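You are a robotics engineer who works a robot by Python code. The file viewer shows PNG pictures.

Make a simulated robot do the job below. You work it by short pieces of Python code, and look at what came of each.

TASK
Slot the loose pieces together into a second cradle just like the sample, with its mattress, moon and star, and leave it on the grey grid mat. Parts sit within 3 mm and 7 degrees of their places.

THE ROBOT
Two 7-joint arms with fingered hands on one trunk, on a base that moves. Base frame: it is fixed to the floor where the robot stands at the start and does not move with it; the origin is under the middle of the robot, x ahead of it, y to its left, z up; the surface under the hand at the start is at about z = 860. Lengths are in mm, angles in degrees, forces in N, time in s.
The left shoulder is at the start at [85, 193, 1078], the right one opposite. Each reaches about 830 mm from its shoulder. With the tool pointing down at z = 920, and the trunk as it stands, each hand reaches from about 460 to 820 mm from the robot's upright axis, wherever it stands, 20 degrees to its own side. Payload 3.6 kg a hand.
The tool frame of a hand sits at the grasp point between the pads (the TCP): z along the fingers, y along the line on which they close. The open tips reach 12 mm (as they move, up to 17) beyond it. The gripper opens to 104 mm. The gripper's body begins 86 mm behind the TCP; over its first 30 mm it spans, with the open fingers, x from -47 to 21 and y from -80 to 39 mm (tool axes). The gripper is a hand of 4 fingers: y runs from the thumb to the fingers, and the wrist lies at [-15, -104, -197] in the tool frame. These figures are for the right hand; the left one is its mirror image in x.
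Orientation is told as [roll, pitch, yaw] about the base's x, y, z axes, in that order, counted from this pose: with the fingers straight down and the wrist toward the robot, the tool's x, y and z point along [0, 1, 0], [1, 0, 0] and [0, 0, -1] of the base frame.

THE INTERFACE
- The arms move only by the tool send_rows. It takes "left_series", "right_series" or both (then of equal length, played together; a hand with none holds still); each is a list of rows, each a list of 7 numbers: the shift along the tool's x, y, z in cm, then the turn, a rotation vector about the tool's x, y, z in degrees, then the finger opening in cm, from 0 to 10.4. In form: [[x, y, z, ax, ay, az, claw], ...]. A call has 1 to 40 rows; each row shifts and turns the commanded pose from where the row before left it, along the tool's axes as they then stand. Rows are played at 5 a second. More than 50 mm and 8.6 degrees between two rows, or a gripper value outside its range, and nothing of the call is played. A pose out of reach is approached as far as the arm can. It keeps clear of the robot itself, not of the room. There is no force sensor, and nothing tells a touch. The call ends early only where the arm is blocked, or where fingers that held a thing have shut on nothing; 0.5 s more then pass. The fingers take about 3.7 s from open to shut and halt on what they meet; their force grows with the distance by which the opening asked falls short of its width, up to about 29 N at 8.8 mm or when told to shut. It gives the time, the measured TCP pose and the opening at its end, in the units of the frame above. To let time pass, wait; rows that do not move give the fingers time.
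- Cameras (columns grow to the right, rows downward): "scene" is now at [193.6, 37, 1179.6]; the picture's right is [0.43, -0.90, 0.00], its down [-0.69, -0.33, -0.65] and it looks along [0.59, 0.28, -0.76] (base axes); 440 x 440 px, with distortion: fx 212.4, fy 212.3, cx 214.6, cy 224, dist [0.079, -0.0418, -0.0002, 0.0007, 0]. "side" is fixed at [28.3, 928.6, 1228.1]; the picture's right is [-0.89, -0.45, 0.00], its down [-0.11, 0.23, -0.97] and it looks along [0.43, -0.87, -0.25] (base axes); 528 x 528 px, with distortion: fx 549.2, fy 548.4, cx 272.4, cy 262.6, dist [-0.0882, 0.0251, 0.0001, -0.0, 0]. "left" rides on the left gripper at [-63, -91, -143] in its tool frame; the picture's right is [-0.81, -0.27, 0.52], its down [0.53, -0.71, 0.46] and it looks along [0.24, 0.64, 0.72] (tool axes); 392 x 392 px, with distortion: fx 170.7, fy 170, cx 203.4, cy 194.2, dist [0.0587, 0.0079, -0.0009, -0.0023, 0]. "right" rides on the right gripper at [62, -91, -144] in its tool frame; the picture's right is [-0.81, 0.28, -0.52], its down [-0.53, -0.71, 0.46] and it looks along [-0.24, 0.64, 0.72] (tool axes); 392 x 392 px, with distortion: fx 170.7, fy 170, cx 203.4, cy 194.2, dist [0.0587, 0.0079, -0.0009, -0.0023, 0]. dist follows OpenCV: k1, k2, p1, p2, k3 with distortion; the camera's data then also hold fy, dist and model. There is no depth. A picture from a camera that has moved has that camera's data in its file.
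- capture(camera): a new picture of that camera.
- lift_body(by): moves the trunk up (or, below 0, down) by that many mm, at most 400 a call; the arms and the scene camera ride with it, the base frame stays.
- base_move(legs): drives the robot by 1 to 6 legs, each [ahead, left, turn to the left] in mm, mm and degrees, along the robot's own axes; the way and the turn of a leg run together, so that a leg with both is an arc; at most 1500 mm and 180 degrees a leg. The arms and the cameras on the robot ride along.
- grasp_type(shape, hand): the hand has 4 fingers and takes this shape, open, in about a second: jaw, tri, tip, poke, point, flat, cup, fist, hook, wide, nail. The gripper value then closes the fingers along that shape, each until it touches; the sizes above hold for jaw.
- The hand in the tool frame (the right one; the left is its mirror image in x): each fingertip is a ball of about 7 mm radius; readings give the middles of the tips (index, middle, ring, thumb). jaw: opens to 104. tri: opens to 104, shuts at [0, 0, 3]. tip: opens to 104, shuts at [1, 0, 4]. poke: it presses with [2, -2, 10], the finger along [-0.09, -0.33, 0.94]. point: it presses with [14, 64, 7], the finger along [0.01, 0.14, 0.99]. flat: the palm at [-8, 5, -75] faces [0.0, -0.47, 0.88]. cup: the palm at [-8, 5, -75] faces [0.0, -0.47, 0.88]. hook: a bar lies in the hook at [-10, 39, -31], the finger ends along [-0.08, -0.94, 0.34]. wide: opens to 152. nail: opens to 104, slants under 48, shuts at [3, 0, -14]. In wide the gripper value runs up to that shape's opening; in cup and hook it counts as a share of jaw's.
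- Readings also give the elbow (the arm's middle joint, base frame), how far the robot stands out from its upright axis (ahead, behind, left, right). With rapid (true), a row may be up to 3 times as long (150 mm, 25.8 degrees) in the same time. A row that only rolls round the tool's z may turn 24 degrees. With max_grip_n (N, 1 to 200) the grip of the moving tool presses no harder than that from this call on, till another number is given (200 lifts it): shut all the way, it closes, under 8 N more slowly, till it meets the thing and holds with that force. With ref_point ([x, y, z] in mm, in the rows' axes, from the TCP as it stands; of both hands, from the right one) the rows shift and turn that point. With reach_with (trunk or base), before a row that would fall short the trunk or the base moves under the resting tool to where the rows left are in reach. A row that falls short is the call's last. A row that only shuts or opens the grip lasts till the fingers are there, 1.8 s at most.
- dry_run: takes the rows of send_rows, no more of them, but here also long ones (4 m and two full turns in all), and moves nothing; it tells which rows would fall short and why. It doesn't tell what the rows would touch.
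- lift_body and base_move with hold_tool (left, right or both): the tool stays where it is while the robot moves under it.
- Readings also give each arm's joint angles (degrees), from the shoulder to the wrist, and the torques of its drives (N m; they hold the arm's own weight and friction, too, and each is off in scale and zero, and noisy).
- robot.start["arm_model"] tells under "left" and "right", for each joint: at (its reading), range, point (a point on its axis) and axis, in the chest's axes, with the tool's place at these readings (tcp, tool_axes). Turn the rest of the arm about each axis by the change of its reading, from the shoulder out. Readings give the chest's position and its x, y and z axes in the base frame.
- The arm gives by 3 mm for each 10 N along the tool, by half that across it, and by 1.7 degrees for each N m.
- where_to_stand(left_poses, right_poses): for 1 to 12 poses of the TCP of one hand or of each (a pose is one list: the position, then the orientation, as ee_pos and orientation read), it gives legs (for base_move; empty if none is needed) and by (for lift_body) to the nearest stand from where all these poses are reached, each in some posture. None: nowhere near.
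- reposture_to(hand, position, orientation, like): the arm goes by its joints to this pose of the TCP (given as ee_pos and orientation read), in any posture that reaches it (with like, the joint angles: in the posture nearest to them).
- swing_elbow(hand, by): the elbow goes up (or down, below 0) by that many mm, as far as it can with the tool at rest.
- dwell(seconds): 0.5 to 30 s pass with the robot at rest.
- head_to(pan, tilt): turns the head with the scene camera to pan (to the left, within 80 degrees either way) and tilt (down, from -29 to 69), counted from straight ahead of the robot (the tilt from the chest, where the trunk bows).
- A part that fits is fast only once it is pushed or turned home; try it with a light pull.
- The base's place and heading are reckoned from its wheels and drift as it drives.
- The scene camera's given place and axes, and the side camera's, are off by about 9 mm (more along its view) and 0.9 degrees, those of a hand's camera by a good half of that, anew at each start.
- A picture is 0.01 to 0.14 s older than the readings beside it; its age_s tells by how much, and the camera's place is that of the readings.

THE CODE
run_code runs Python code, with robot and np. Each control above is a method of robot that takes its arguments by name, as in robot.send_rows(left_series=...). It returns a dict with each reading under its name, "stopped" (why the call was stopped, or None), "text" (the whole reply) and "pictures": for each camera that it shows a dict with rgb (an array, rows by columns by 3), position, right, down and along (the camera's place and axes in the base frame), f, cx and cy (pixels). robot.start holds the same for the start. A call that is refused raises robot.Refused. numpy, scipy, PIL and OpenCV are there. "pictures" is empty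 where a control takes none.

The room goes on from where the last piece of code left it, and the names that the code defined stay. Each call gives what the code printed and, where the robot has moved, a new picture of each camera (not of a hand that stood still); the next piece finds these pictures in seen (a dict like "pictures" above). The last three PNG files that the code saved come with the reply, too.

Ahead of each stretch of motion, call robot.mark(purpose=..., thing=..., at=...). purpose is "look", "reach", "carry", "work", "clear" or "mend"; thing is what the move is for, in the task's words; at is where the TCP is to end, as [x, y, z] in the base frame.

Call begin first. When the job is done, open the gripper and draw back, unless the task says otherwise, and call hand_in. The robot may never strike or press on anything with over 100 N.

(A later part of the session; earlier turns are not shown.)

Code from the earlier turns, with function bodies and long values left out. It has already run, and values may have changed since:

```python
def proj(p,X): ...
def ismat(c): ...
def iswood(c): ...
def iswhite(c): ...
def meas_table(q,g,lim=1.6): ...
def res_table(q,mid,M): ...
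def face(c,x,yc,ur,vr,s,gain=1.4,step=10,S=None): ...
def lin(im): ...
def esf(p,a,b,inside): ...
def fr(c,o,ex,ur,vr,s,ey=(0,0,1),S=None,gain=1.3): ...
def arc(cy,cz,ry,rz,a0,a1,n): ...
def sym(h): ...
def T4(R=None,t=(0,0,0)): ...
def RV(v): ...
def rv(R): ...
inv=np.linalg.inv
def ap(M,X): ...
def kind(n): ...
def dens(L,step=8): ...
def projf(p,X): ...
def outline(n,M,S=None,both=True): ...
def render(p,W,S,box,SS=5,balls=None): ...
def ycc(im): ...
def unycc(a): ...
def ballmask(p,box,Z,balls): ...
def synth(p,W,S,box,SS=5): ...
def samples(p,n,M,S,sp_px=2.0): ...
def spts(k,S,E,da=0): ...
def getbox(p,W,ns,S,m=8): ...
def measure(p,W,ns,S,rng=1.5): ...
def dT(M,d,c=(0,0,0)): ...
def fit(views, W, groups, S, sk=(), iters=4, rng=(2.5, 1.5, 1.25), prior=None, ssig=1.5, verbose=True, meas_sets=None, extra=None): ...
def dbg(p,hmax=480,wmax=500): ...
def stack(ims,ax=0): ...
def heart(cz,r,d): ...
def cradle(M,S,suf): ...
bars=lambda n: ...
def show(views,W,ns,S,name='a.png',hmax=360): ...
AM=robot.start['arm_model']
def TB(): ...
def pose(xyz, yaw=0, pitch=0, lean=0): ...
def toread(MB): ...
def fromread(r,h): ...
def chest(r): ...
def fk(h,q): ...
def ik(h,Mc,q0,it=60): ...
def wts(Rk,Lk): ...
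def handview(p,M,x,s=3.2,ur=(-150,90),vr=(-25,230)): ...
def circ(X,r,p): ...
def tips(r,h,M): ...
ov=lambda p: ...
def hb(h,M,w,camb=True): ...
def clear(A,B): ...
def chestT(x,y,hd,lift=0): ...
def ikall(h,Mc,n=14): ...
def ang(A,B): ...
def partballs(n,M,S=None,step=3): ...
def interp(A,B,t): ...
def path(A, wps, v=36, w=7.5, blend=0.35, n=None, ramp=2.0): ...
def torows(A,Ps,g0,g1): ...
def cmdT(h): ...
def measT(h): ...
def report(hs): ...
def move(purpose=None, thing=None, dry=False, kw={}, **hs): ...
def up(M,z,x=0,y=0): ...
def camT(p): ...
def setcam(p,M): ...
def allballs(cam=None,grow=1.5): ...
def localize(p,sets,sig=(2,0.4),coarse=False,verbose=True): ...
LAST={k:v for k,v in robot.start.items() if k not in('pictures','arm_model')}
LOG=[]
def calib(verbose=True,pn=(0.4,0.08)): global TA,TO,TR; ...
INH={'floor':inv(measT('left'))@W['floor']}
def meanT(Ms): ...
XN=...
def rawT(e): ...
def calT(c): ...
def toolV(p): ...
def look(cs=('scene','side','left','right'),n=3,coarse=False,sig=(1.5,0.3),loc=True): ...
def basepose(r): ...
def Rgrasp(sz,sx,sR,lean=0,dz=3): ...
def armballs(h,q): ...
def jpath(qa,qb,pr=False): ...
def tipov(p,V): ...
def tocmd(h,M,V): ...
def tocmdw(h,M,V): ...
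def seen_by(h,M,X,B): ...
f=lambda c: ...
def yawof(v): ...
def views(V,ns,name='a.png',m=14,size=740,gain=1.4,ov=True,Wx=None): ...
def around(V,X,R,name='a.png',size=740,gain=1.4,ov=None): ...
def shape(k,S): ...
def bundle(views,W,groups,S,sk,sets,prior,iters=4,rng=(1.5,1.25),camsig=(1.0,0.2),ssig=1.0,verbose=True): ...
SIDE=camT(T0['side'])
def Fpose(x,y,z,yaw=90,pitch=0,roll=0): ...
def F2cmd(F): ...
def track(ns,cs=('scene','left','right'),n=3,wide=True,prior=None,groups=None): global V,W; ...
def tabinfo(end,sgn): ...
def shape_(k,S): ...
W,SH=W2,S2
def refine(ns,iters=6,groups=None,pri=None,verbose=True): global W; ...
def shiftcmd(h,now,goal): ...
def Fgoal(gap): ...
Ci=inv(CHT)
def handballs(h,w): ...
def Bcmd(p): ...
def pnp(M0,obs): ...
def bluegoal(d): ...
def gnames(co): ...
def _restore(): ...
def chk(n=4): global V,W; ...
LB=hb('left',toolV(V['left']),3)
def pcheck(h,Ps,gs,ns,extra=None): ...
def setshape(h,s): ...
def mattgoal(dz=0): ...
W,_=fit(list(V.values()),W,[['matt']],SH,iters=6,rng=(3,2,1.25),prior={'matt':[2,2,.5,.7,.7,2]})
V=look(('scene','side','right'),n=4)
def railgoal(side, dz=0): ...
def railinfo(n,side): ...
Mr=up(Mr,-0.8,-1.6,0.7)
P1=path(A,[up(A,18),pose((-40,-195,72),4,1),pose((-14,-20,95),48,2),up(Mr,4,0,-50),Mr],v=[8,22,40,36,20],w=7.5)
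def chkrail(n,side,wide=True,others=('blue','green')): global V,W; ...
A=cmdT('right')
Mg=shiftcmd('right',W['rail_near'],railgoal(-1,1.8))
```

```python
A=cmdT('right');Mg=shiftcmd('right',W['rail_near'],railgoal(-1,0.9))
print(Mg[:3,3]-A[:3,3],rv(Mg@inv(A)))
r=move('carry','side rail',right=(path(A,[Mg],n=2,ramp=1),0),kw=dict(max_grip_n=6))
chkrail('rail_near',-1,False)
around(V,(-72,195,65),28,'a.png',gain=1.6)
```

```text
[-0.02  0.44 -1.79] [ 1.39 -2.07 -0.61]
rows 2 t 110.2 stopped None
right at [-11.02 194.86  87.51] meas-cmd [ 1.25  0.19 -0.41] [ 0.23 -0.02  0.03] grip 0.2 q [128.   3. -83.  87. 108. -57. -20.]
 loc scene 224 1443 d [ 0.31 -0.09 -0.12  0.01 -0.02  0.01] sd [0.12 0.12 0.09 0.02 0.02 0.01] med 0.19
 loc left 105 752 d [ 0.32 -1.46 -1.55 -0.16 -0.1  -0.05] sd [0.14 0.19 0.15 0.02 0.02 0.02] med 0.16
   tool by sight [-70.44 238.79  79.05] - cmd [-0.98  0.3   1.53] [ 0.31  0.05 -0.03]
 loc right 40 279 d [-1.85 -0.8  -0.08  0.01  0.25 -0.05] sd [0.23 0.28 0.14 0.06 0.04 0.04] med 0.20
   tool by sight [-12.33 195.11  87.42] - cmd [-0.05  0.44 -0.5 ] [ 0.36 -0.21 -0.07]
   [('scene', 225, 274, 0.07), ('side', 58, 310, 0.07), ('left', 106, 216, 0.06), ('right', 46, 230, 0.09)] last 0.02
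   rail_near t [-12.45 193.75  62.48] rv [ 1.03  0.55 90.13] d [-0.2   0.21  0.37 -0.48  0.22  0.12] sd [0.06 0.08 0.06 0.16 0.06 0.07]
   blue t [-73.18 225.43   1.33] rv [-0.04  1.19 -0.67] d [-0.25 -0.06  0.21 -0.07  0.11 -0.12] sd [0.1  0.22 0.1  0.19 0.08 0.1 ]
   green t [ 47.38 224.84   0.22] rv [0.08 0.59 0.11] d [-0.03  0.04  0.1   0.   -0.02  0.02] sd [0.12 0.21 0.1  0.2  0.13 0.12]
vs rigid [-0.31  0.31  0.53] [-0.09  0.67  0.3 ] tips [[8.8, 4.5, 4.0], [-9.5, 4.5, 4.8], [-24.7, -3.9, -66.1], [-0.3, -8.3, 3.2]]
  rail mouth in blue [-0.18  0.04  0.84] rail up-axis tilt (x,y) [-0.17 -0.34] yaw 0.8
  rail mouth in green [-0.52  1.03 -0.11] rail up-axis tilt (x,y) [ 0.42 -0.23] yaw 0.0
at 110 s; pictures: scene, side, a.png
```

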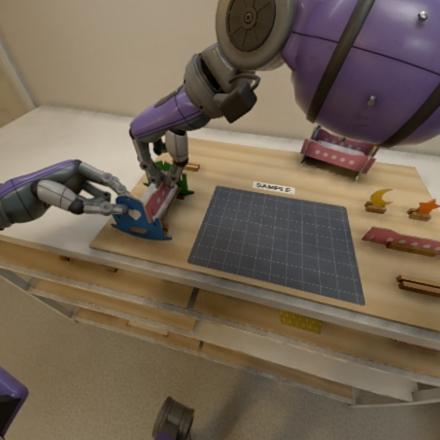

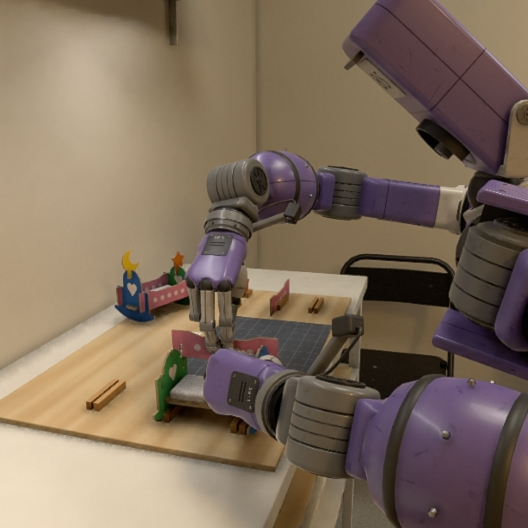

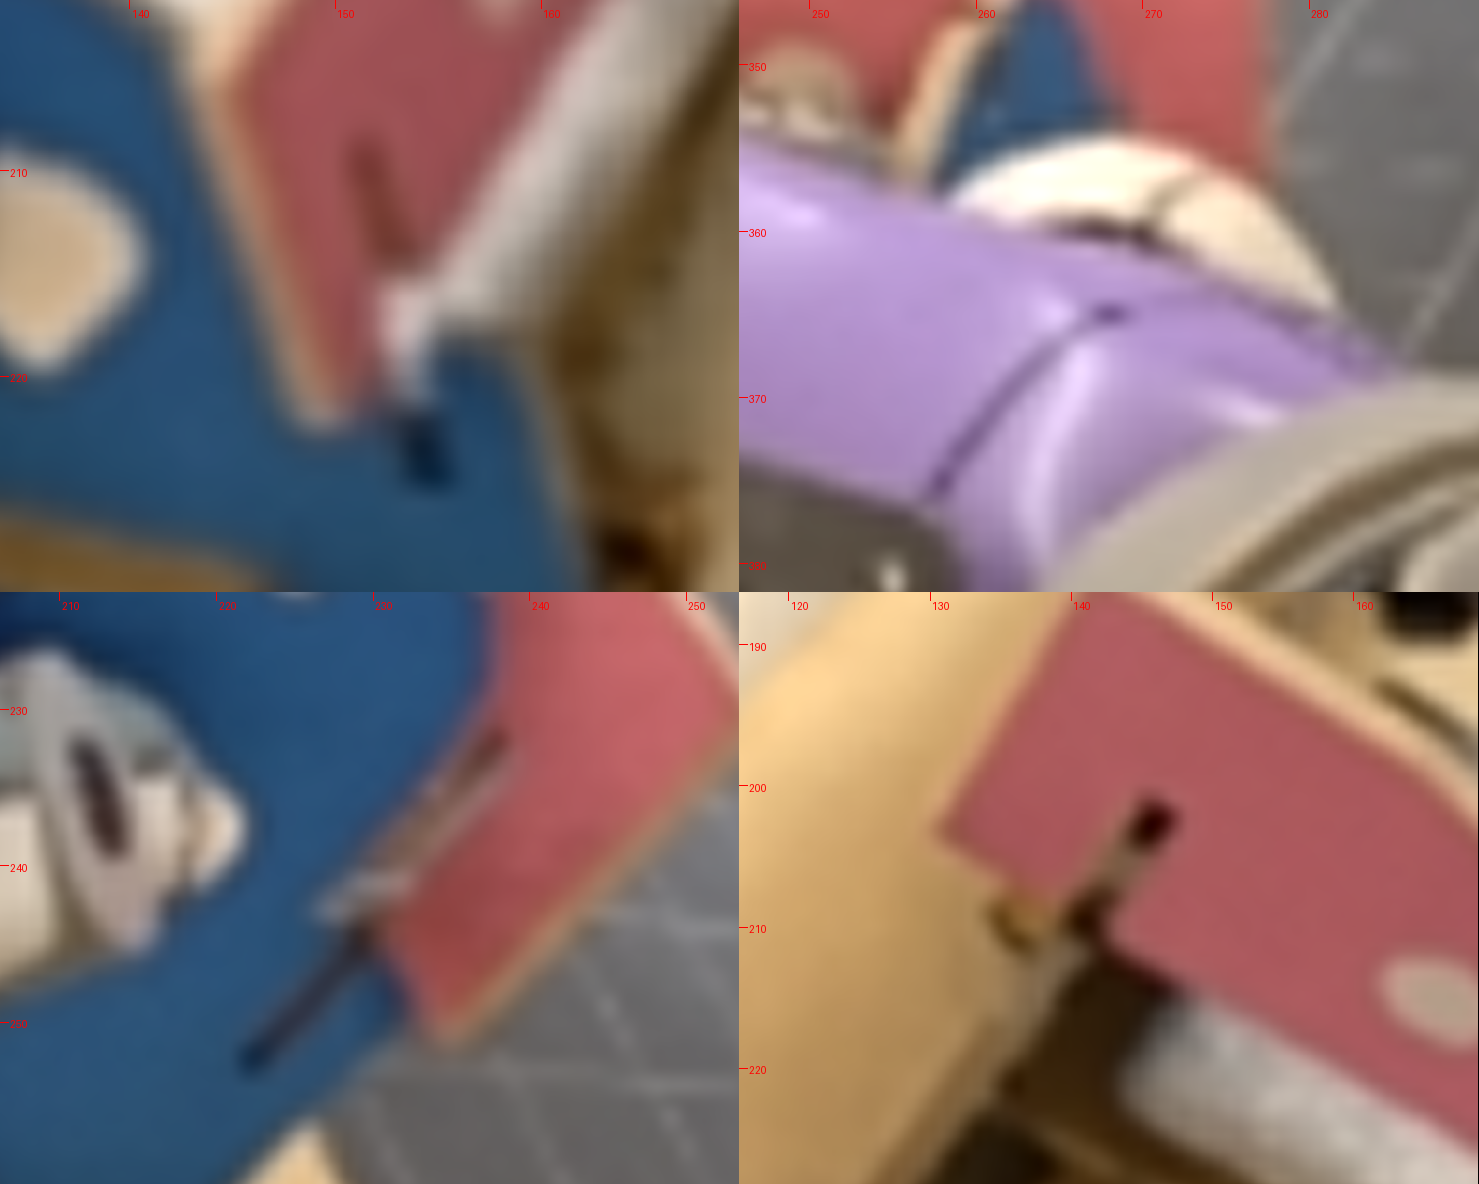

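```python
A=cmdT('right');M1=shiftcmd('right',W['rail_near'],railgoal(-1,-1.5));M2=shiftcmd('right',W['rail_near'],railgoal(-1,-14))
r=move('work','side rail',right=([M1,interp(M1,M2,.2),interp(M1,M2,.5),interp(M1,M2,.8),M2],0),kw=dict(max_grip_n=6))
chkrail('rail_near',-1,True)
views(V,['rail_near','blue','green'],'a.png',m=8,gain=1.5)
```

```text
rows 5 t 111.6 stopped None
right at [-10.52 194.25  74.71] meas-cmd [ 1.74 -0.01  1.16] [ 0.14 -0.27 -0.07] grip 0.2 q [128.   3. -85.  88. 106. -55. -19.]
 loc scene 219 1233 d [ 0.47  0.05 -0.2   0.03 -0.03  0.01] sd [0.13 0.14 0.09 0.02 0.02 0.01] med 0.19
 loc left 108 737 d [ 0.29 -1.34 -1.45 -0.15 -0.11 -0.04] sd [0.15 0.18 0.15 0.02 0.02 0.02] med 0.16
   tool by sight [-70.27 238.93  78.91] - cmd [-0.81  0.44  1.39] [ 0.32  0.03 -0.03]
 loc right 44 262 d [-1.66  0.05  0.11  0.05  0.12  0.02] sd [0.2  0.22 0.11 0.05 0.04 0.04] med 0.18
   tool by sight [-11.59 194.13  73.96] - cmd [ 0.67 -0.13  0.41] [ 0.25 -0.32 -0.12]
   [('scene', 219, 269, 0.08), ('side', 73, 255, 0.08), ('left', 107, 158, 0.06), ('right', 44, 238, 0.1)] last 0.01
   rail_near t [-10.97 192.38  48.34] rv [-0.79 -0.45 88.87] d [-0.06  0.03  0.2  -0.1   0.02  0.01] sd [0.07 0.11 0.07 0.19 0.07 0.09]
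   blue t [-72.53 225.59   1.18] rv [0.06 0.85 0.02] d [-0.03  0.04  0.07  0.09  0.02  0.04] sd [0.1  0.23 0.11 0.18 0.07 0.09]
   green t [ 47.46 225.11   0.04] rv [0.34 1.44 0.51] d [-0.05 -0.09  0.14 -0.2   0.09 -0.08] sd [0.13 0.22 0.11 0.21 0.14 0.13]
vs rigid [ 0.28 -0.17  0.21] [-0.19 -1.07 -0.74] tips [[8.8, 4.5, 4.0], [-9.5, 5.6, 4.0], [-24.7, -3.9, -66.1], [-0.3, -8.3, 3.2]]
  rail mouth in blue [  0.87  -0.08 -14.97] rail up-axis tilt (x,y) [-1.64  0.29] yaw -1.2
  rail mouth in green [  0.02  -1.72 -12.  ] rail up-axis tilt (x,y) [-2.22  0.58] yaw -1.7
at 112 s; pictures: scene, right, side, a.png
```

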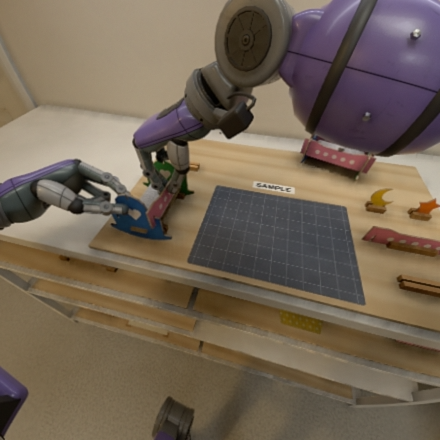

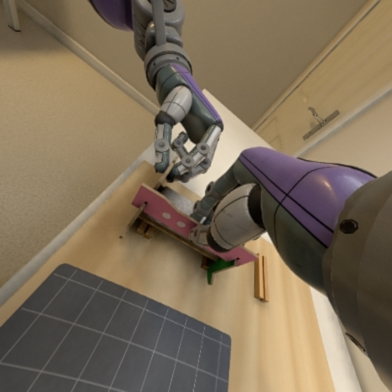

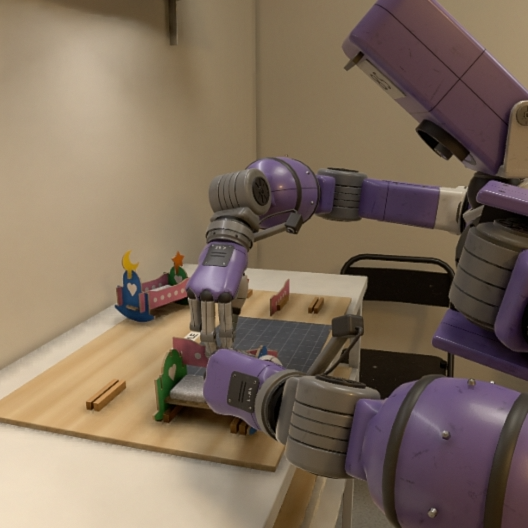

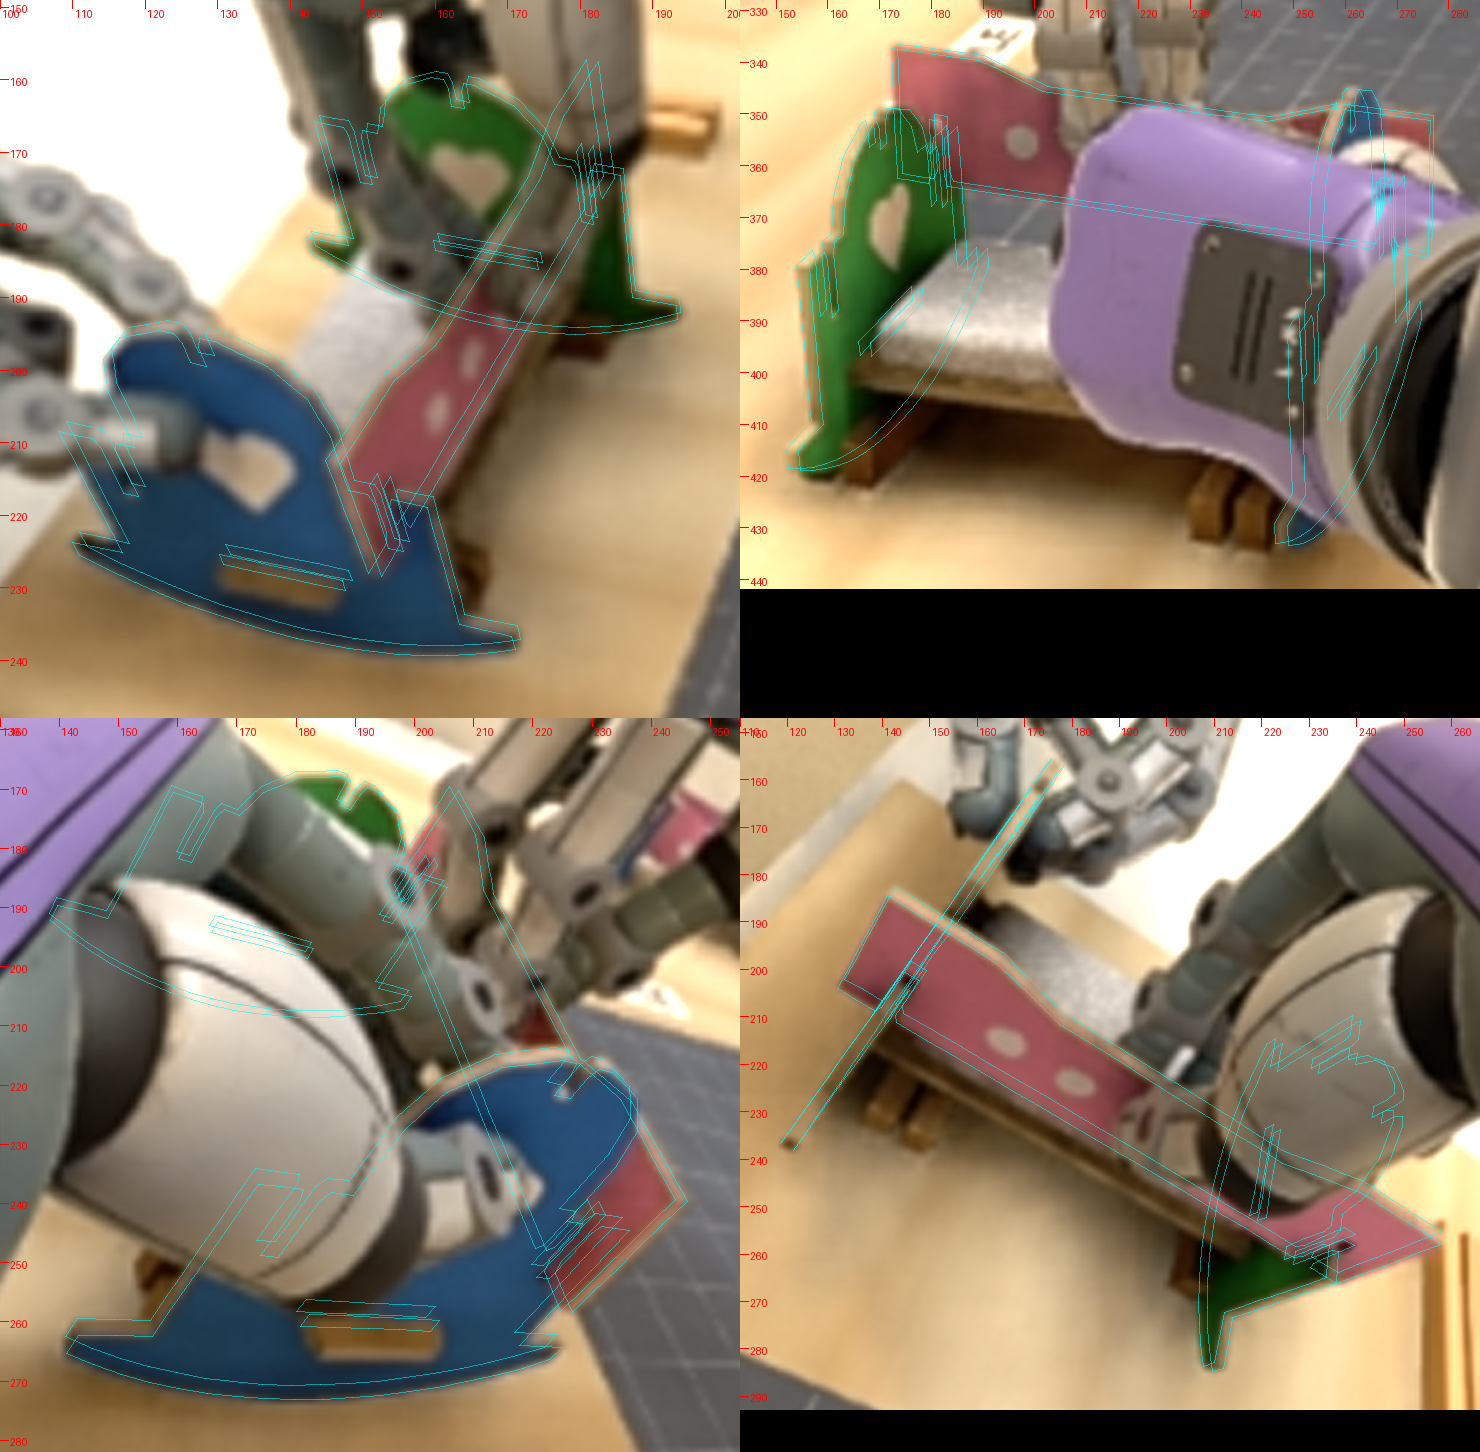

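```python
A=cmdT('right');M1=shiftcmd('right',W['rail_near'],up(railgoal(-1,-14.5),0,-0.4));M1=interp(up(A,-1),M1,0.8);M2=up(M1,-10)
print(M1[:3,3]-A[:3,3],rv(M1@inv(A)))
r=move('work','side rail',right=([M1,interp(M1,M2,.15),interp(M1,M2,.35),interp(M1,M2,.65),M2],0),kw=dict(max_grip_n=6))
chkrail('rail_near',-1,True)
views(V,['rail_near','blue','green'],'a.png',m=8,gain=1.5)
```

```text
[-0.12  0.57 -0.97] [0.34 1.13 0.61]
rows 5 t 112.9 stopped None
right at [-11.3  193.38  64.61] meas-cmd [ 1.08 -1.44  2.04] [-0.12 -0.2  -0.17] grip 0.2 q [126.   3. -85.  88. 106. -55. -20.]
 loc scene 216 1092 d [ 0.53 -0.04 -0.25  0.01 -0.05  0.01] sd [0.14 0.15 0.09 0.02 0.02 0.01] med 0.19
 loc left 111 724 d [ 0.24 -1.36 -1.45 -0.15 -0.1  -0.06] sd [0.14 0.18 0.15 0.02 0.02 0.02] med 0.16
   tool by sight [-70.27 238.85  78.92] - cmd [-0.82  0.36  1.4 ] [ 0.31  0.04 -0.03]
 loc right 44 241 d [-1.8  -0.25  1.19  0.14  0.23  0.01] sd [0.19 0.21 0.11 0.05 0.04 0.04] med 0.16
   tool by sight [-12.27 194.49  63.54] - cmd [ 0.11 -0.33  0.98] [ 0.11 -0.31 -0.23]
   [('scene', 216, 251, 0.07), ('side', 70, 208, 0.08), ('left', 110, 136, 0.07), ('right', 44, 246, 0.1)] last 0.02
   rail_near t [-12.14 192.53  38.12] rv [-0.14  0.23 89.12] d [-0.07  0.03  0.14 -0.08  0.02  0.05] sd [0.07 0.1  0.08 0.18 0.09 0.1 ]
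   blue t [-72.08 225.52   1.04] rv [-0.09  0.61 -0.73] d [ 0.17  0.02  0.03  0.02 -0.1  -0.2 ] sd [0.09 0.25 0.11 0.2  0.07 0.09]
   green t [ 47.76 224.58   0.05] rv [ 0.87  0.92 -0.05] d [ 0.02  0.09  0.03  0.3   0.   -0.  ] sd [0.14 0.27 0.12 0.24 0.14 0.16]
vs rigid [-0.03 -0.32  0.49] [-0.23 -0.16 -0.22] tips [[8.8, 4.5, 4.0], [-9.5, 5.6, 4.0], [-24.7, -3.9, -66.1], [-0.3, -8.3, 3.2]]
  rail mouth in blue [ -0.04  -0.22 -24.25] rail up-axis tilt (x,y) [-0.55  0.15] yaw -0.2
  rail mouth in green [ -0.49  -0.49 -22.85] rail up-axis tilt (x,y) [-0.86  1.1 ] yaw -0.8
at 113 s; pictures: scene, right, side, a.png
```

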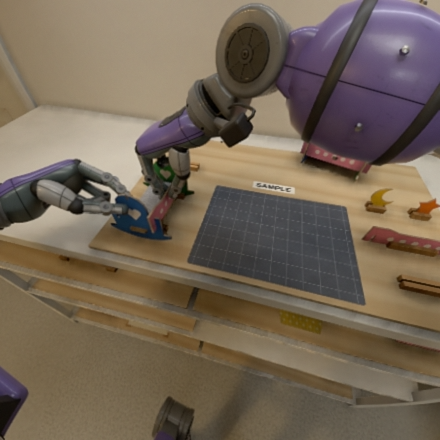

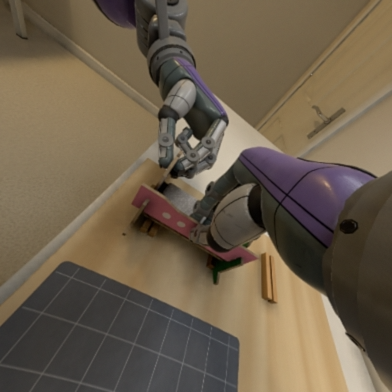

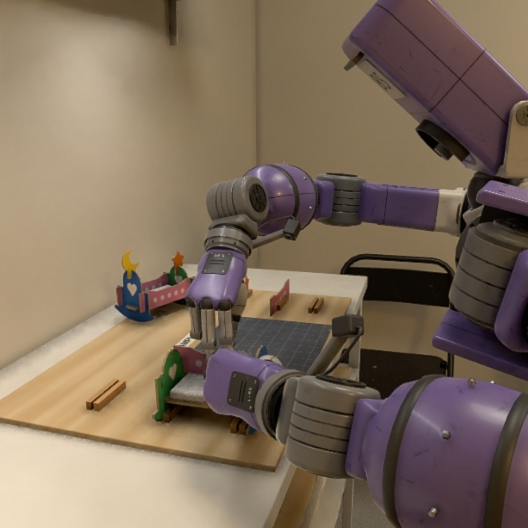

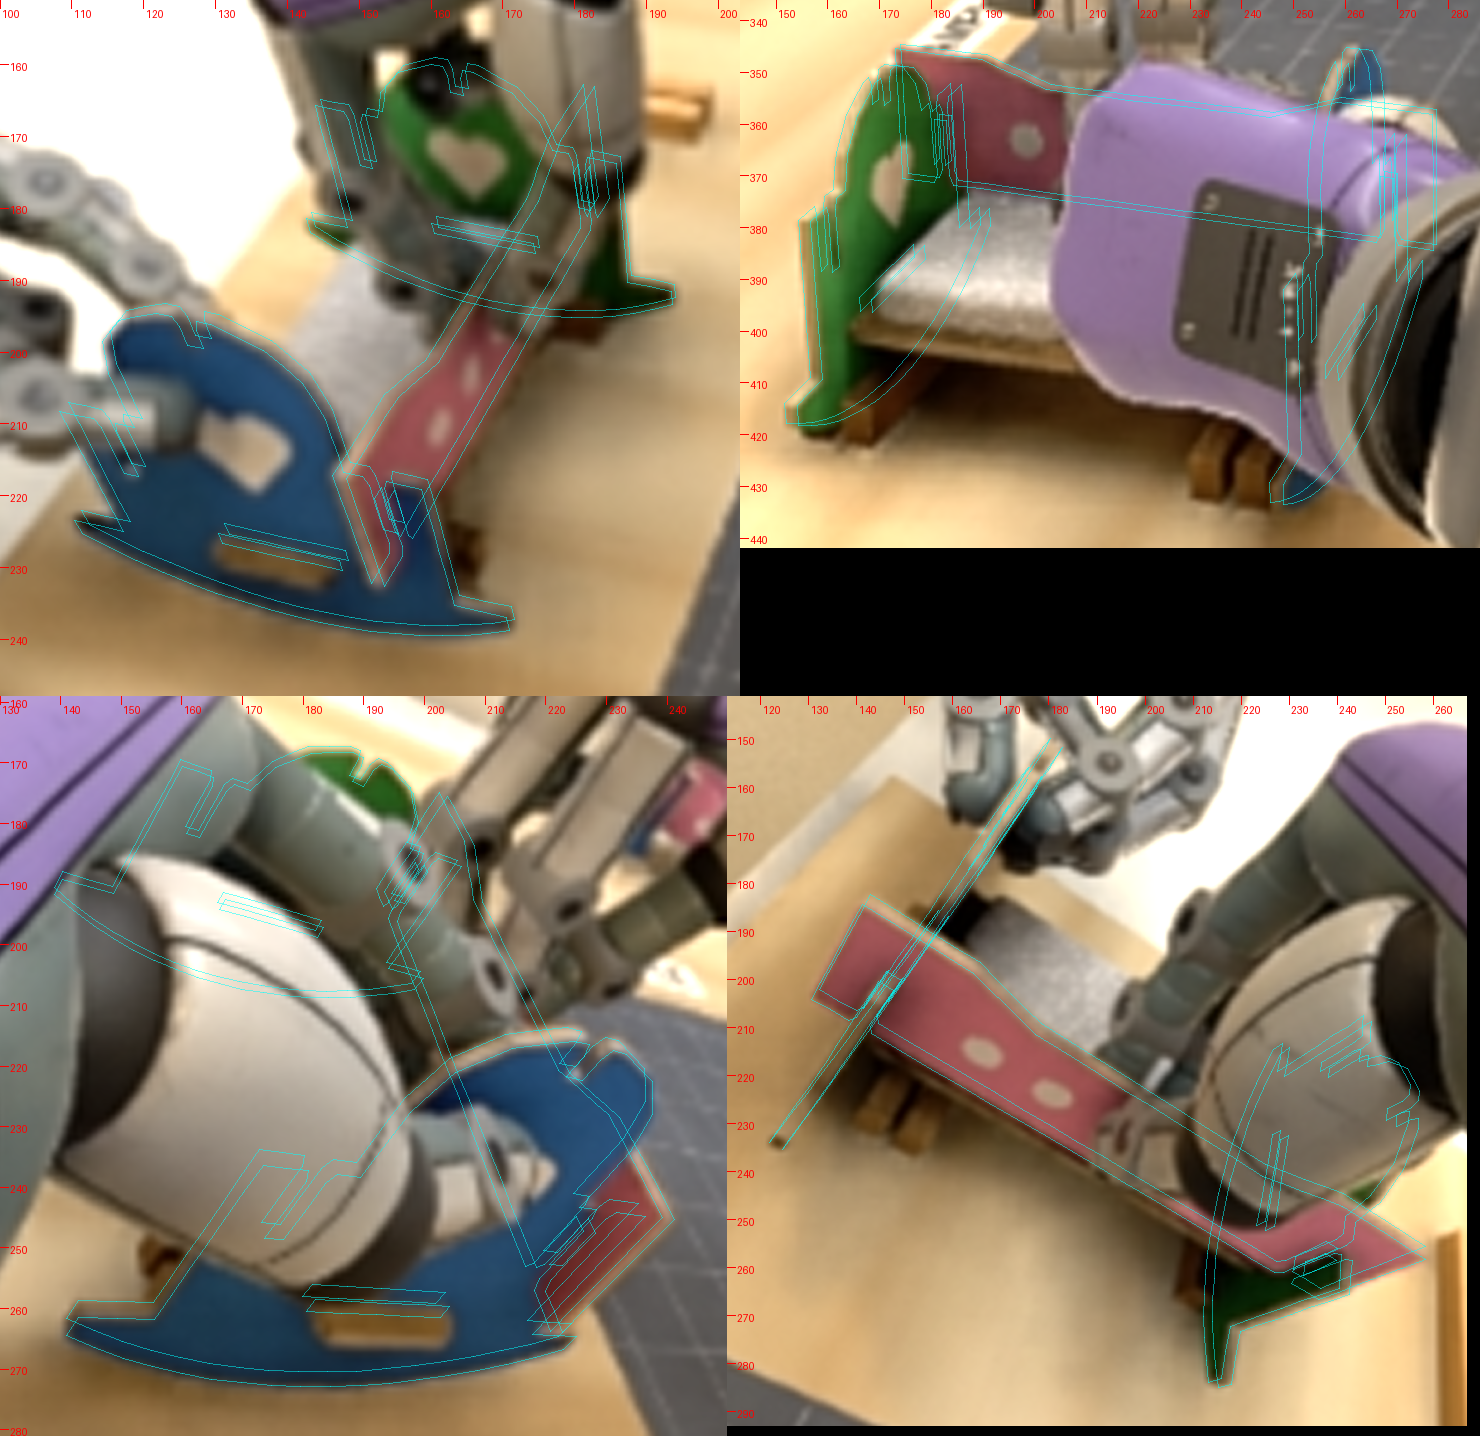

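```python
A=cmdT('right');M2=up(T4(RV([0,0.3,0])@A[:3,:3],A[:3,3]),-12.6,0.1,0.4)
r=move('work','side rail',right=([interp(A,M2,t_) for t_ in(.25,.55,.8,.93,1)],0),kw=dict(max_grip_n=6))
chkrail('rail_near',-1,True)
print(LAST['right_joint torques'],LOG[-2][0]['right_joint torques'])
views(V,['rail_near','blue','green'],'a.png',m=8,gain=1.5)
```

```text
rows 5 t 114.0 stopped None
right at [-11.31 194.4   52.11] meas-cmd [ 0.97 -0.82  2.14] [-0.14  0.1   0.28] grip 0.2 q [125.   2. -86.  87. 106. -55. -22.]
 loc scene 215 953 d [ 0.58 -0.01 -0.24  0.01 -0.05  0.01] sd [0.15 0.16 0.09 0.02 0.02 0.01] med 0.19
 loc left 101 727 d [ 0.23 -1.33 -1.45 -0.16 -0.1  -0.05] sd [0.15 0.19 0.15 0.02 0.02 0.02] med 0.16
   tool by sight [-70.3  238.85  78.88] - cmd [-0.85  0.36  1.36] [ 0.31  0.04 -0.03]
 loc right 44 196 d [-0.14 -0.93  0.89  0.03  0.03 -0.03] sd [0.19 0.18 0.09 0.05 0.04 0.03] med 0.18
   tool by sight [-11.69 195.71  52.03] - cmd [0.6  0.48 2.06] [-0.11  0.06  0.3 ]
   [('scene', 215, 230, 0.08), ('side', 72, 194, 0.09), ('left', 100, 119, 0.07), ('right', 44, 261, 0.09)] last 0.02
   rail_near t [-11.77 193.98  26.29] rv [ 0.79  0.39 89.58] d [-0.05 -0.03  0.06 -0.09  0.01  0.05] sd [0.07 0.11 0.09 0.19 0.1  0.11]
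   blue t [-71.73 225.75   1.04] rv [ 0.04  0.34 -0.18] d [ 0.02  0.05  0.12  0.04 -0.    0.  ] sd [0.09 0.27 0.11 0.22 0.07 0.08]
   green t [ 47.51 225.73   0.06] rv [0.52 1.13 0.18] d [-0.12  0.3   0.09 -0.08 -0.   -0.12] sd [0.15 0.3  0.12 0.26 0.16 0.17]
vs rigid [-0.01  0.34 -0.18] [ 0.69  0.1  -0.02] tips [[8.8, 4.5, 4.0], [-9.5, 5.6, 4.0], [-24.7, -3.9, -66.1], [-0.3, -8.3, 3.2]]
  rail mouth in blue [ -0.09   0.59 -35.29] rail up-axis tilt (x,y) [ 0.41 -0.21] yaw -0.2
  rail mouth in green [  0.12  -0.06 -35.61] rail up-axis tilt (x,y) [-0.38  0.26] yaw -0.6
[9.63, 0.08, 4.64, 0.85, 0.3, 0.92, -0.02] [9.88, 0.81, 4.86, 0.79, 0.4, 0.9, -0.01]
at 114 s; pictures: scene, right, side, a.png
```

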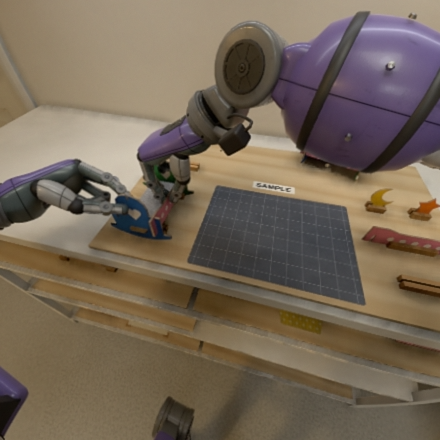

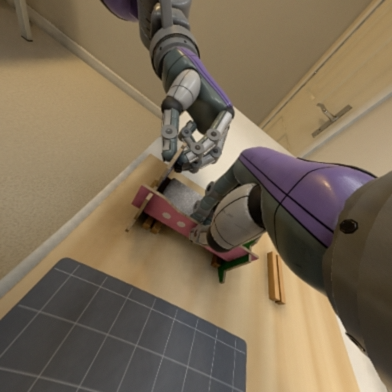

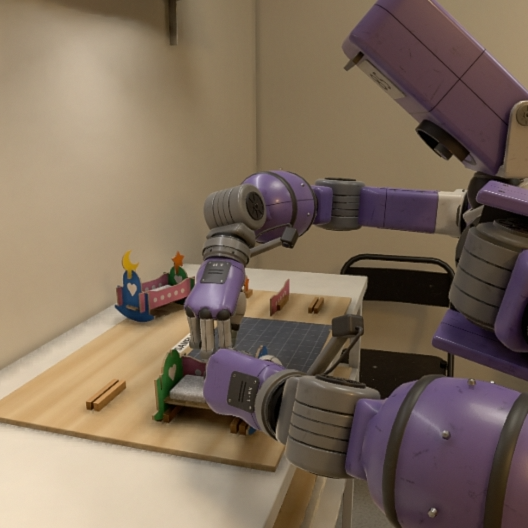

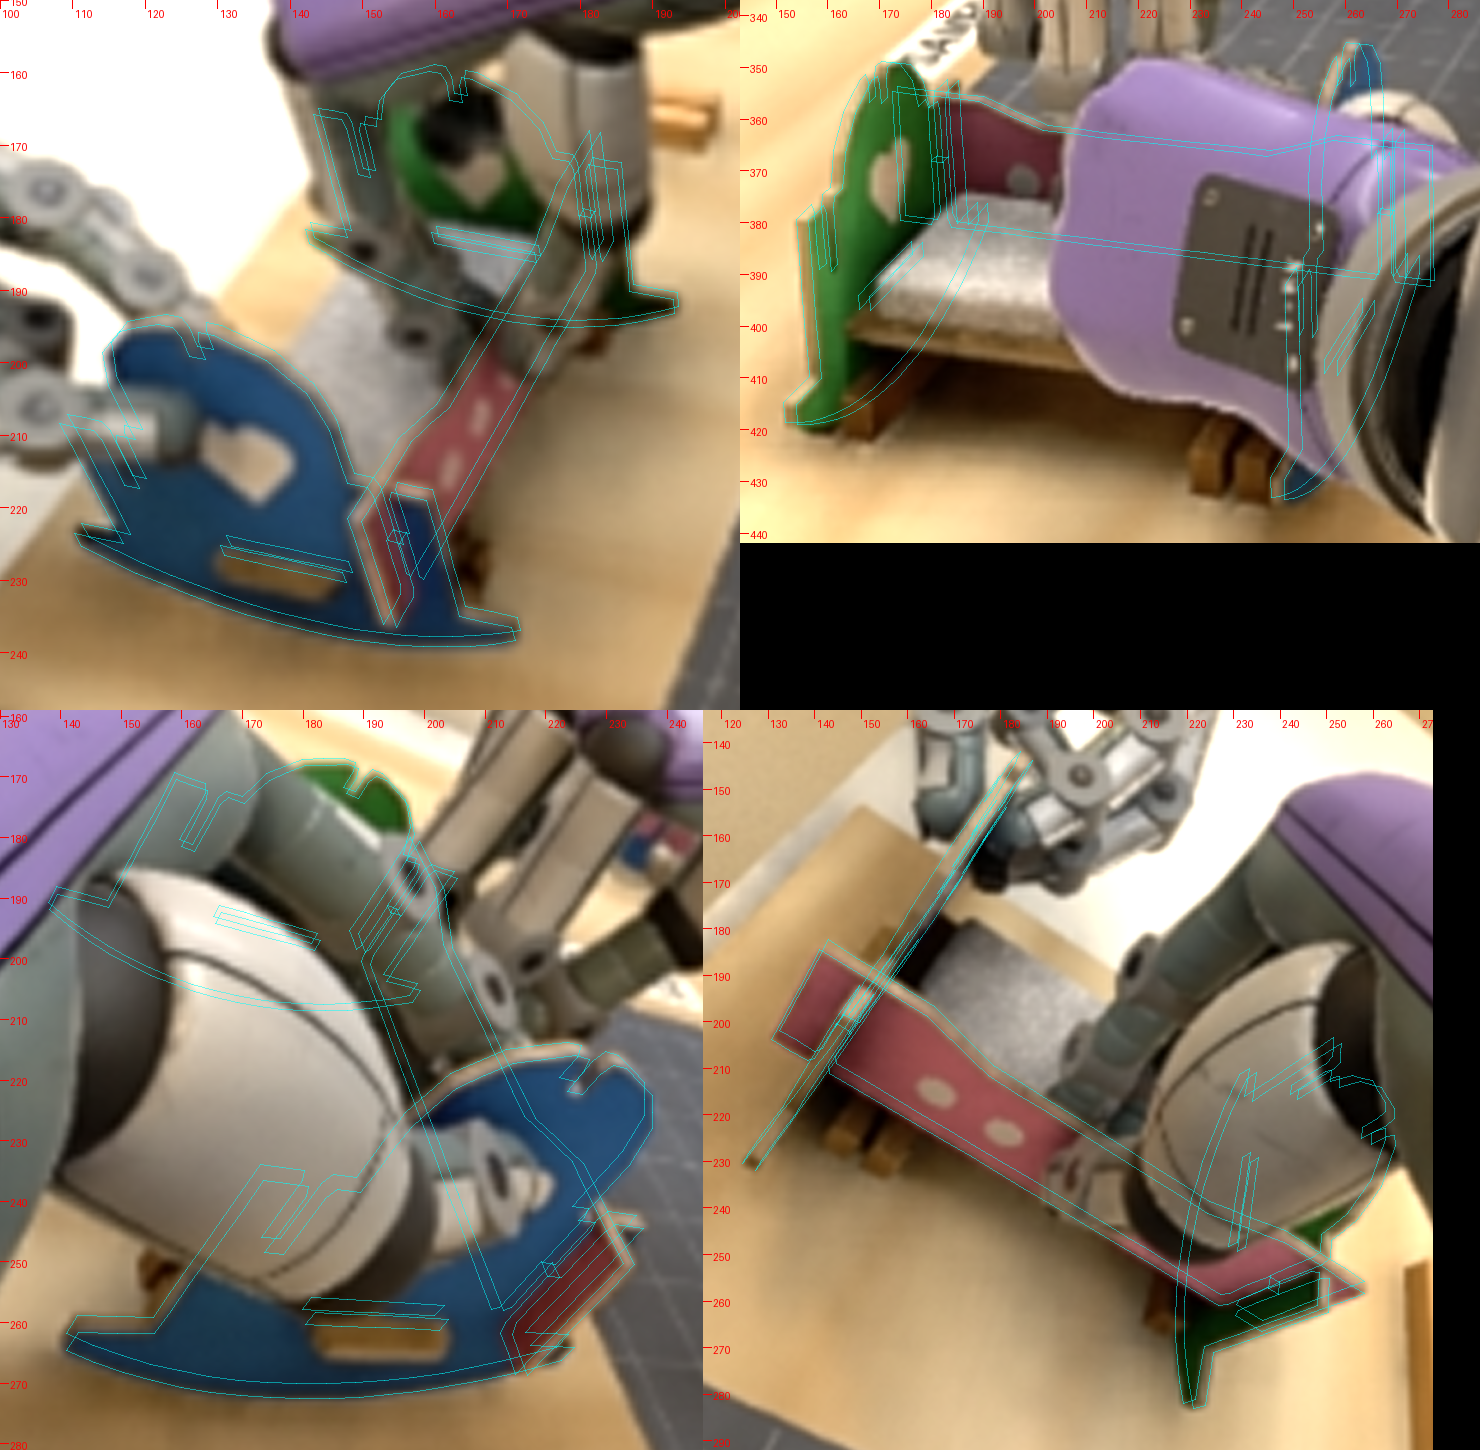

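```python
A=cmdT('left')
LP=pose((-170,335,120),0,0,60)
P1=path(A,[up(A,22,0,62),LP],v=[16,26])
pcheck('left',P1,22,['blue','green','rail_near','floor'],hb('right',toolV(V['right']),3))
print(robot.dry_run(left_series=torows(A,P1,22,22))['text'])
print([ (j['range']) for j in AM['left']['joints']] if 'joints' in AM['left'] else AM['left'].keys())
```

```text
[-69. 242.  79.] [ 140.  132. -118.  140.  135.  -28.    4.] e0.0 m4 {'blue': 7.1, 'other': 15.5}
[-69. 252.  82.] [ 140.  133. -116.  139.  136.  -31.    4.] e0.0 m5 {'blue': 7.2, 'other': 22.8}
[-69. 266.  87.] [ 141.  134. -114.  137.  138.  -34.    4.] e0.0 m7 {'blue': 12.0}
[-69. 280.  92.] [ 142.  135. -112.  134.  139.  -38.    3.] e0.0 m10 {'blue': 23.4}
[-74. 293.  97.] [ 142.  136. -110.  133.  140.  -41.    3.] e0.0 m11 {}
[-85. 303. 102.] [ 141.  138. -107.  132.  140.  -45.    4.] e0.0 m9 {}
[-103.  312.  106.] [ 140.  141. -103.  133.  141.  -50.    5.] e0.0 m6 {}
[-126.  320.  111.] [139. 145. -99. 133. 141. -55.   6.] e0.0 m2 {}
[-148.  327.  115.] [138. 147. -95. 133. 141. -61.   7.] e4.9 m0 {}
[-164.  333.  119.] [138. 147. -92. 133. 141. -65.   8.] e16.0 m0 {}
[-170.  335.  120.] [139. 147. -91. 133. 141. -67.   8.] e19.5 m0 {}
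left hand would fall short: row 10, 11 (row 10: joint 2, 5 at its end (1 is at the shoulder); short by 16.0 mm and 1.0 degrees; another posture of the arm reaches the last pose; with reach_with the robot looks for a place from which the rows are in reach)
left fingertips at the last pose, as now bent (base frame): [[203.0, 468.0, 995.0], [199.0, 476.0, 981.0], [177.0, 542.0, 1001.0], [187.0, 471.0, 989.0]]
dict_keys(['at', 'range', 'point', 'axis', 'slides', 'tcp', 'tool_axes'])
at 114 s; pictures: scene, side
```

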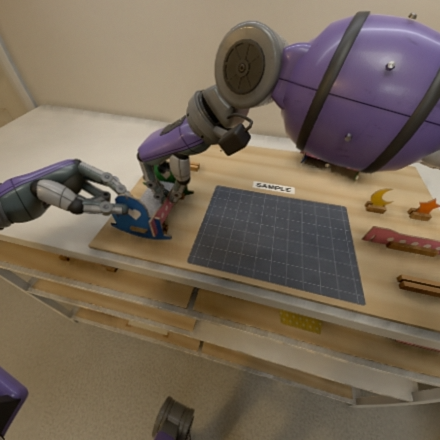

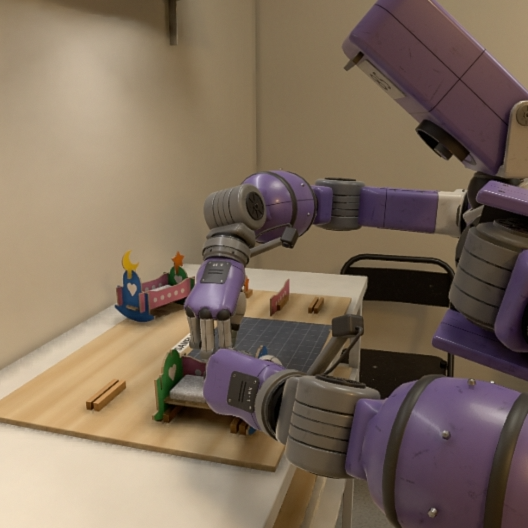

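```python
print(AM['left']['range'])
def blocked(C,X,B):
    d=X-C;L=np.linalg.norm(d,axis=1);d=d/L[:,None];v=B[:,:3]-C;k=np.linalg.norm(v,axis=1)>B[:,3]+1;v=v[k];t=d@v.T
    return (((v**2).sum(1)[None]-t**2<B[k,3]**2)&(t>0)&(t<L[:,None])).any(1)
X1=np.array([(-72,257,61),(-72,257,30),(-84,257,97),(48,257,61),(-72,225,99),(-72,280,18)],float)
X2=np.array([(-60,30,99),(60,30,81),(-60,30,140),(0,62,40)],float)
RB2=hb('right',pose((-12,258,70),90,4),30);qL=np.array(LAST['left_joint angles'],float)
cands=[]
for x_ in(-170,-130,-90,-50):
  for y_ in(330,380,430):
    for z_ in(60,110,170,230):
      for yw_ in(0,20,-20):
        for ln in(45,66,85):
            M=pose((x_,y_,z_),yw_,0,ln);q,err,mg=ik('left',Ci@M,qL)
            if err>0.5 or mg<5: continue
            H=hb('left',M,22);cl=clear(H,RB2)
            if cl<45 or (H[:,2]-H[:,3]).min()<20: continue
            cands.append((x_,y_,z_,yw_,ln,M,q,mg,cl))
print(len(cands))
```

```text
[[-66.0, 170.0], [-23.0, 147.0], [-147.0, 147.0], [2.0, 144.0], [-164.0, 164.0], [-115.0, 115.0], [-172.0, 172.0]]
216
at 114 s; pictures: none, as the robot has not moved
```

```python
rk=[]
for x_,y_,z_,yw_,ln,M,q,mg,cl in cands:
    Ball=np.vstack([hb('left',M,22),armballs('left',q)])
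    sb=blocked(SIDE[:3,3],np.vstack([X1,X2]),Ball)
    Cm=M@XN['left'];p_=dict(V['left']);setcam(p_,Cm);uv_=proj(p_,np.vstack([X1,X2]))
    lb=blocked(Cm[:3,3],np.vstack([X1,X2]),hb('left',M,22,False))|(uv_<10).any(1)|(uv_>382).any(1)
    dist=np.linalg.norm(M[:3,3]-A[:3,3])
    rk.append((sb.sum()+lb.sum()*0.7+dist/100,x_,y_,z_,yw_,ln,''.join(map(str,sb*1)),''.join(map(str,lb*1)),round(mg),round(cl),np.round(q)))
rk.sort(key=lambda a:a[0])
for a_ in rk[:14]: print(a_)
```

```text
(np.float64(1.4406244140741293), -90, 380, 60, 0, 66, '0000000000', '0000000000', 12, 86, array([ 142.,  135., -110.,  114.,  144.,  -60.,   -4.]))
(np.float64(1.5491108674174492), -130, 380, 60, 0, 66, '0000000000', '0000000000', 5, 110, array([ 140.,  142., -108.,  117.,  145.,  -64.,   -7.]))
(np.float64(1.7889499156730457), -50, 330, 230, 0, 45, '0000000000', '0000000000', 23, 69, array([128., 117., -62., 121., 128., -67.,  36.]))
(np.float64(1.790164120384221), -90, 330, 230, 0, 45, '0000000000', '0000000000', 18, 84, array([133., 123., -62., 126., 131., -70.,  36.]))
(np.float64(1.790164120384221), -90, 330, 230, 20, 45, '0000000000', '0000000000', 7, 87, array([134., 130., -56., 137., 117., -66.,  60.]))
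(np.float64(1.9329131006367044), -50, 430, 60, -20, 66, '0000000000', '0000000000', 6, 116, array([ 139.,  109., -114.,   82.,  158.,  -83.,  -23.]))
(np.float64(1.9340369261566368), -90, 430, 60, 0, 66, '0000000000', '0000000000', 15, 132, array([ 145.,  132., -109.,  102.,  146.,  -69.,   -8.]))
(np.float64(1.9340369261566368), -90, 430, 60, -20, 66, '0000000000', '0000000000', 10, 128, array([ 141.,  117., -112.,   88.,  154.,  -85.,  -21.]))
(np.float64(1.9521714448636696), -50, 430, 110, 0, 85, '0000000000', '0000000000', 7, 118, array([ 156.,  127., -116.,   94.,  157.,  -71.,    1.]))
(np.float64(1.9521714448636696), -50, 430, 110, 20, 85, '0000000000', '0000000000', 6, 123, array([ 153.,  141., -111.,  112.,  147.,  -50.,    9.]))
(np.float64(1.953284190092553), -90, 430, 110, 0, 85, '0000000000', '0000000000', 9, 130, array([ 153.,  134., -112.,   98.,  155.,  -75.,    2.]))
(np.float64(2.016145979055541), -130, 430, 60, 0, 66, '0000000000', '0000000000', 8, 149, array([ 142.,  139., -106.,  105.,  146.,  -73.,   -9.]))
(np.float64(2.016145979055541), -130, 430, 60, -20, 66, '0000000000', '0000000000', 12, 146, array([ 140.,  124., -109.,   93.,  152.,  -88.,  -20.]))
(np.float64(2.090403718716075), -90, 380, 230, 0, 45, '0000000000', '0000000000', 23, 117, array([133., 124., -64., 116., 133., -76.,  27.]))
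at 114 s; pictures: none, as the robot has not moved
```

```python
A=cmdT('left');LP=pose((-90,340,230),0,0,45)
PLp=path(A,[up(A,30,0,42),LP],v=[16,32])
pcheck('left',PLp,22,['blue','green','rail_near','floor'],hb('right',toolV(V['right']),3))
r=move('clear','blue end board',left=([A],22))
r=move('clear','side rail',right=([cmdT('right')],22))
V=look(('scene','side','left','right'),n=1)
views(V,['rail_near','blue','green'],'a.png',m=8,gain=1.5)
```

```text
[-69. 242.  80.] [ 140.  132. -117.  140.  135.  -28.    5.] e0.0 m4 {'blue': 7.1, 'other': 15.3}
[-69. 251.  86.] [ 140.  133. -115.  139.  136.  -30.    5.] e0.0 m5 {'blue': 7.3, 'other': 22.2}
[-69. 263.  95.] [ 140.  134. -112.  138.  137.  -34.    6.] e0.0 m6 {'blue': 11.3}
[-70. 275. 106.] [ 141.  134. -109.  136.  138.  -37.    8.] e0.0 m8 {'blue': 23.7}
[-72. 288. 124.] [ 140.  134. -102.  135.  137.  -42.   13.] e0.0 m9 {}
[-77. 301. 150.] [138. 133. -92. 134. 135. -48.  20.] e0.0 m10 {}
[-81. 314. 176.] [138. 131. -82. 132. 133. -56.  26.] e0.0 m12 {}
[-86. 327. 203.] [136. 127. -72. 128. 132. -64.  31.] e0.0 m16 {}
[-89. 337. 223.] [134. 125. -65. 125. 132. -70.  33.] e0.0 m19 {}
[-90. 340. 230.] [133. 124. -62. 124. 132. -72.  34.] e0.0 m20 {}
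rows 1 t 115.5 stopped None
left at [-69.85 237.78  77.71] meas-cmd [-0.39 -0.71  0.19] [ 0.24 -0.13 -0.05] grip 23.4 q [ 136.  131. -116.  141.  139.  -25.    1.]
rows 1 t 117.2 stopped None
right at [-11.41 194.42  51.81] meas-cmd [ 0.88 -0.81  1.84] [-0.14  0.1   0.28] grip 19.0 q [125.   2. -86.  87. 106. -55. -22.]
 loc scene 213 949 d [ 0.58 -0.01 -0.23  0.01 -0.05  0.01] sd [0.16 0.17 0.11 0.02 0.02 0.01] med 0.18
 loc left 101 726 d [ 0.15 -1.47 -1.5  -0.16 -0.09 -0.07] sd [0.15 0.19 0.15 0.02 0.02 0.02] med 0.16
   tool by sight [-70.34 238.96  78.98] - cmd [-0.88  0.47  1.46] [ 0.29  0.05 -0.03]
 loc right 43 193 d [-0.09 -0.98  0.84  0.03  0.01 -0.05] sd [0.2  0.2  0.11 0.05 0.04 0.04] med 0.18
   tool by sight [-11.81 195.73  51.8 ] - cmd [0.47 0.5  1.83] [-0.12  0.06  0.32]
at 117 s; pictures: scene, right, left, side, a.png
```

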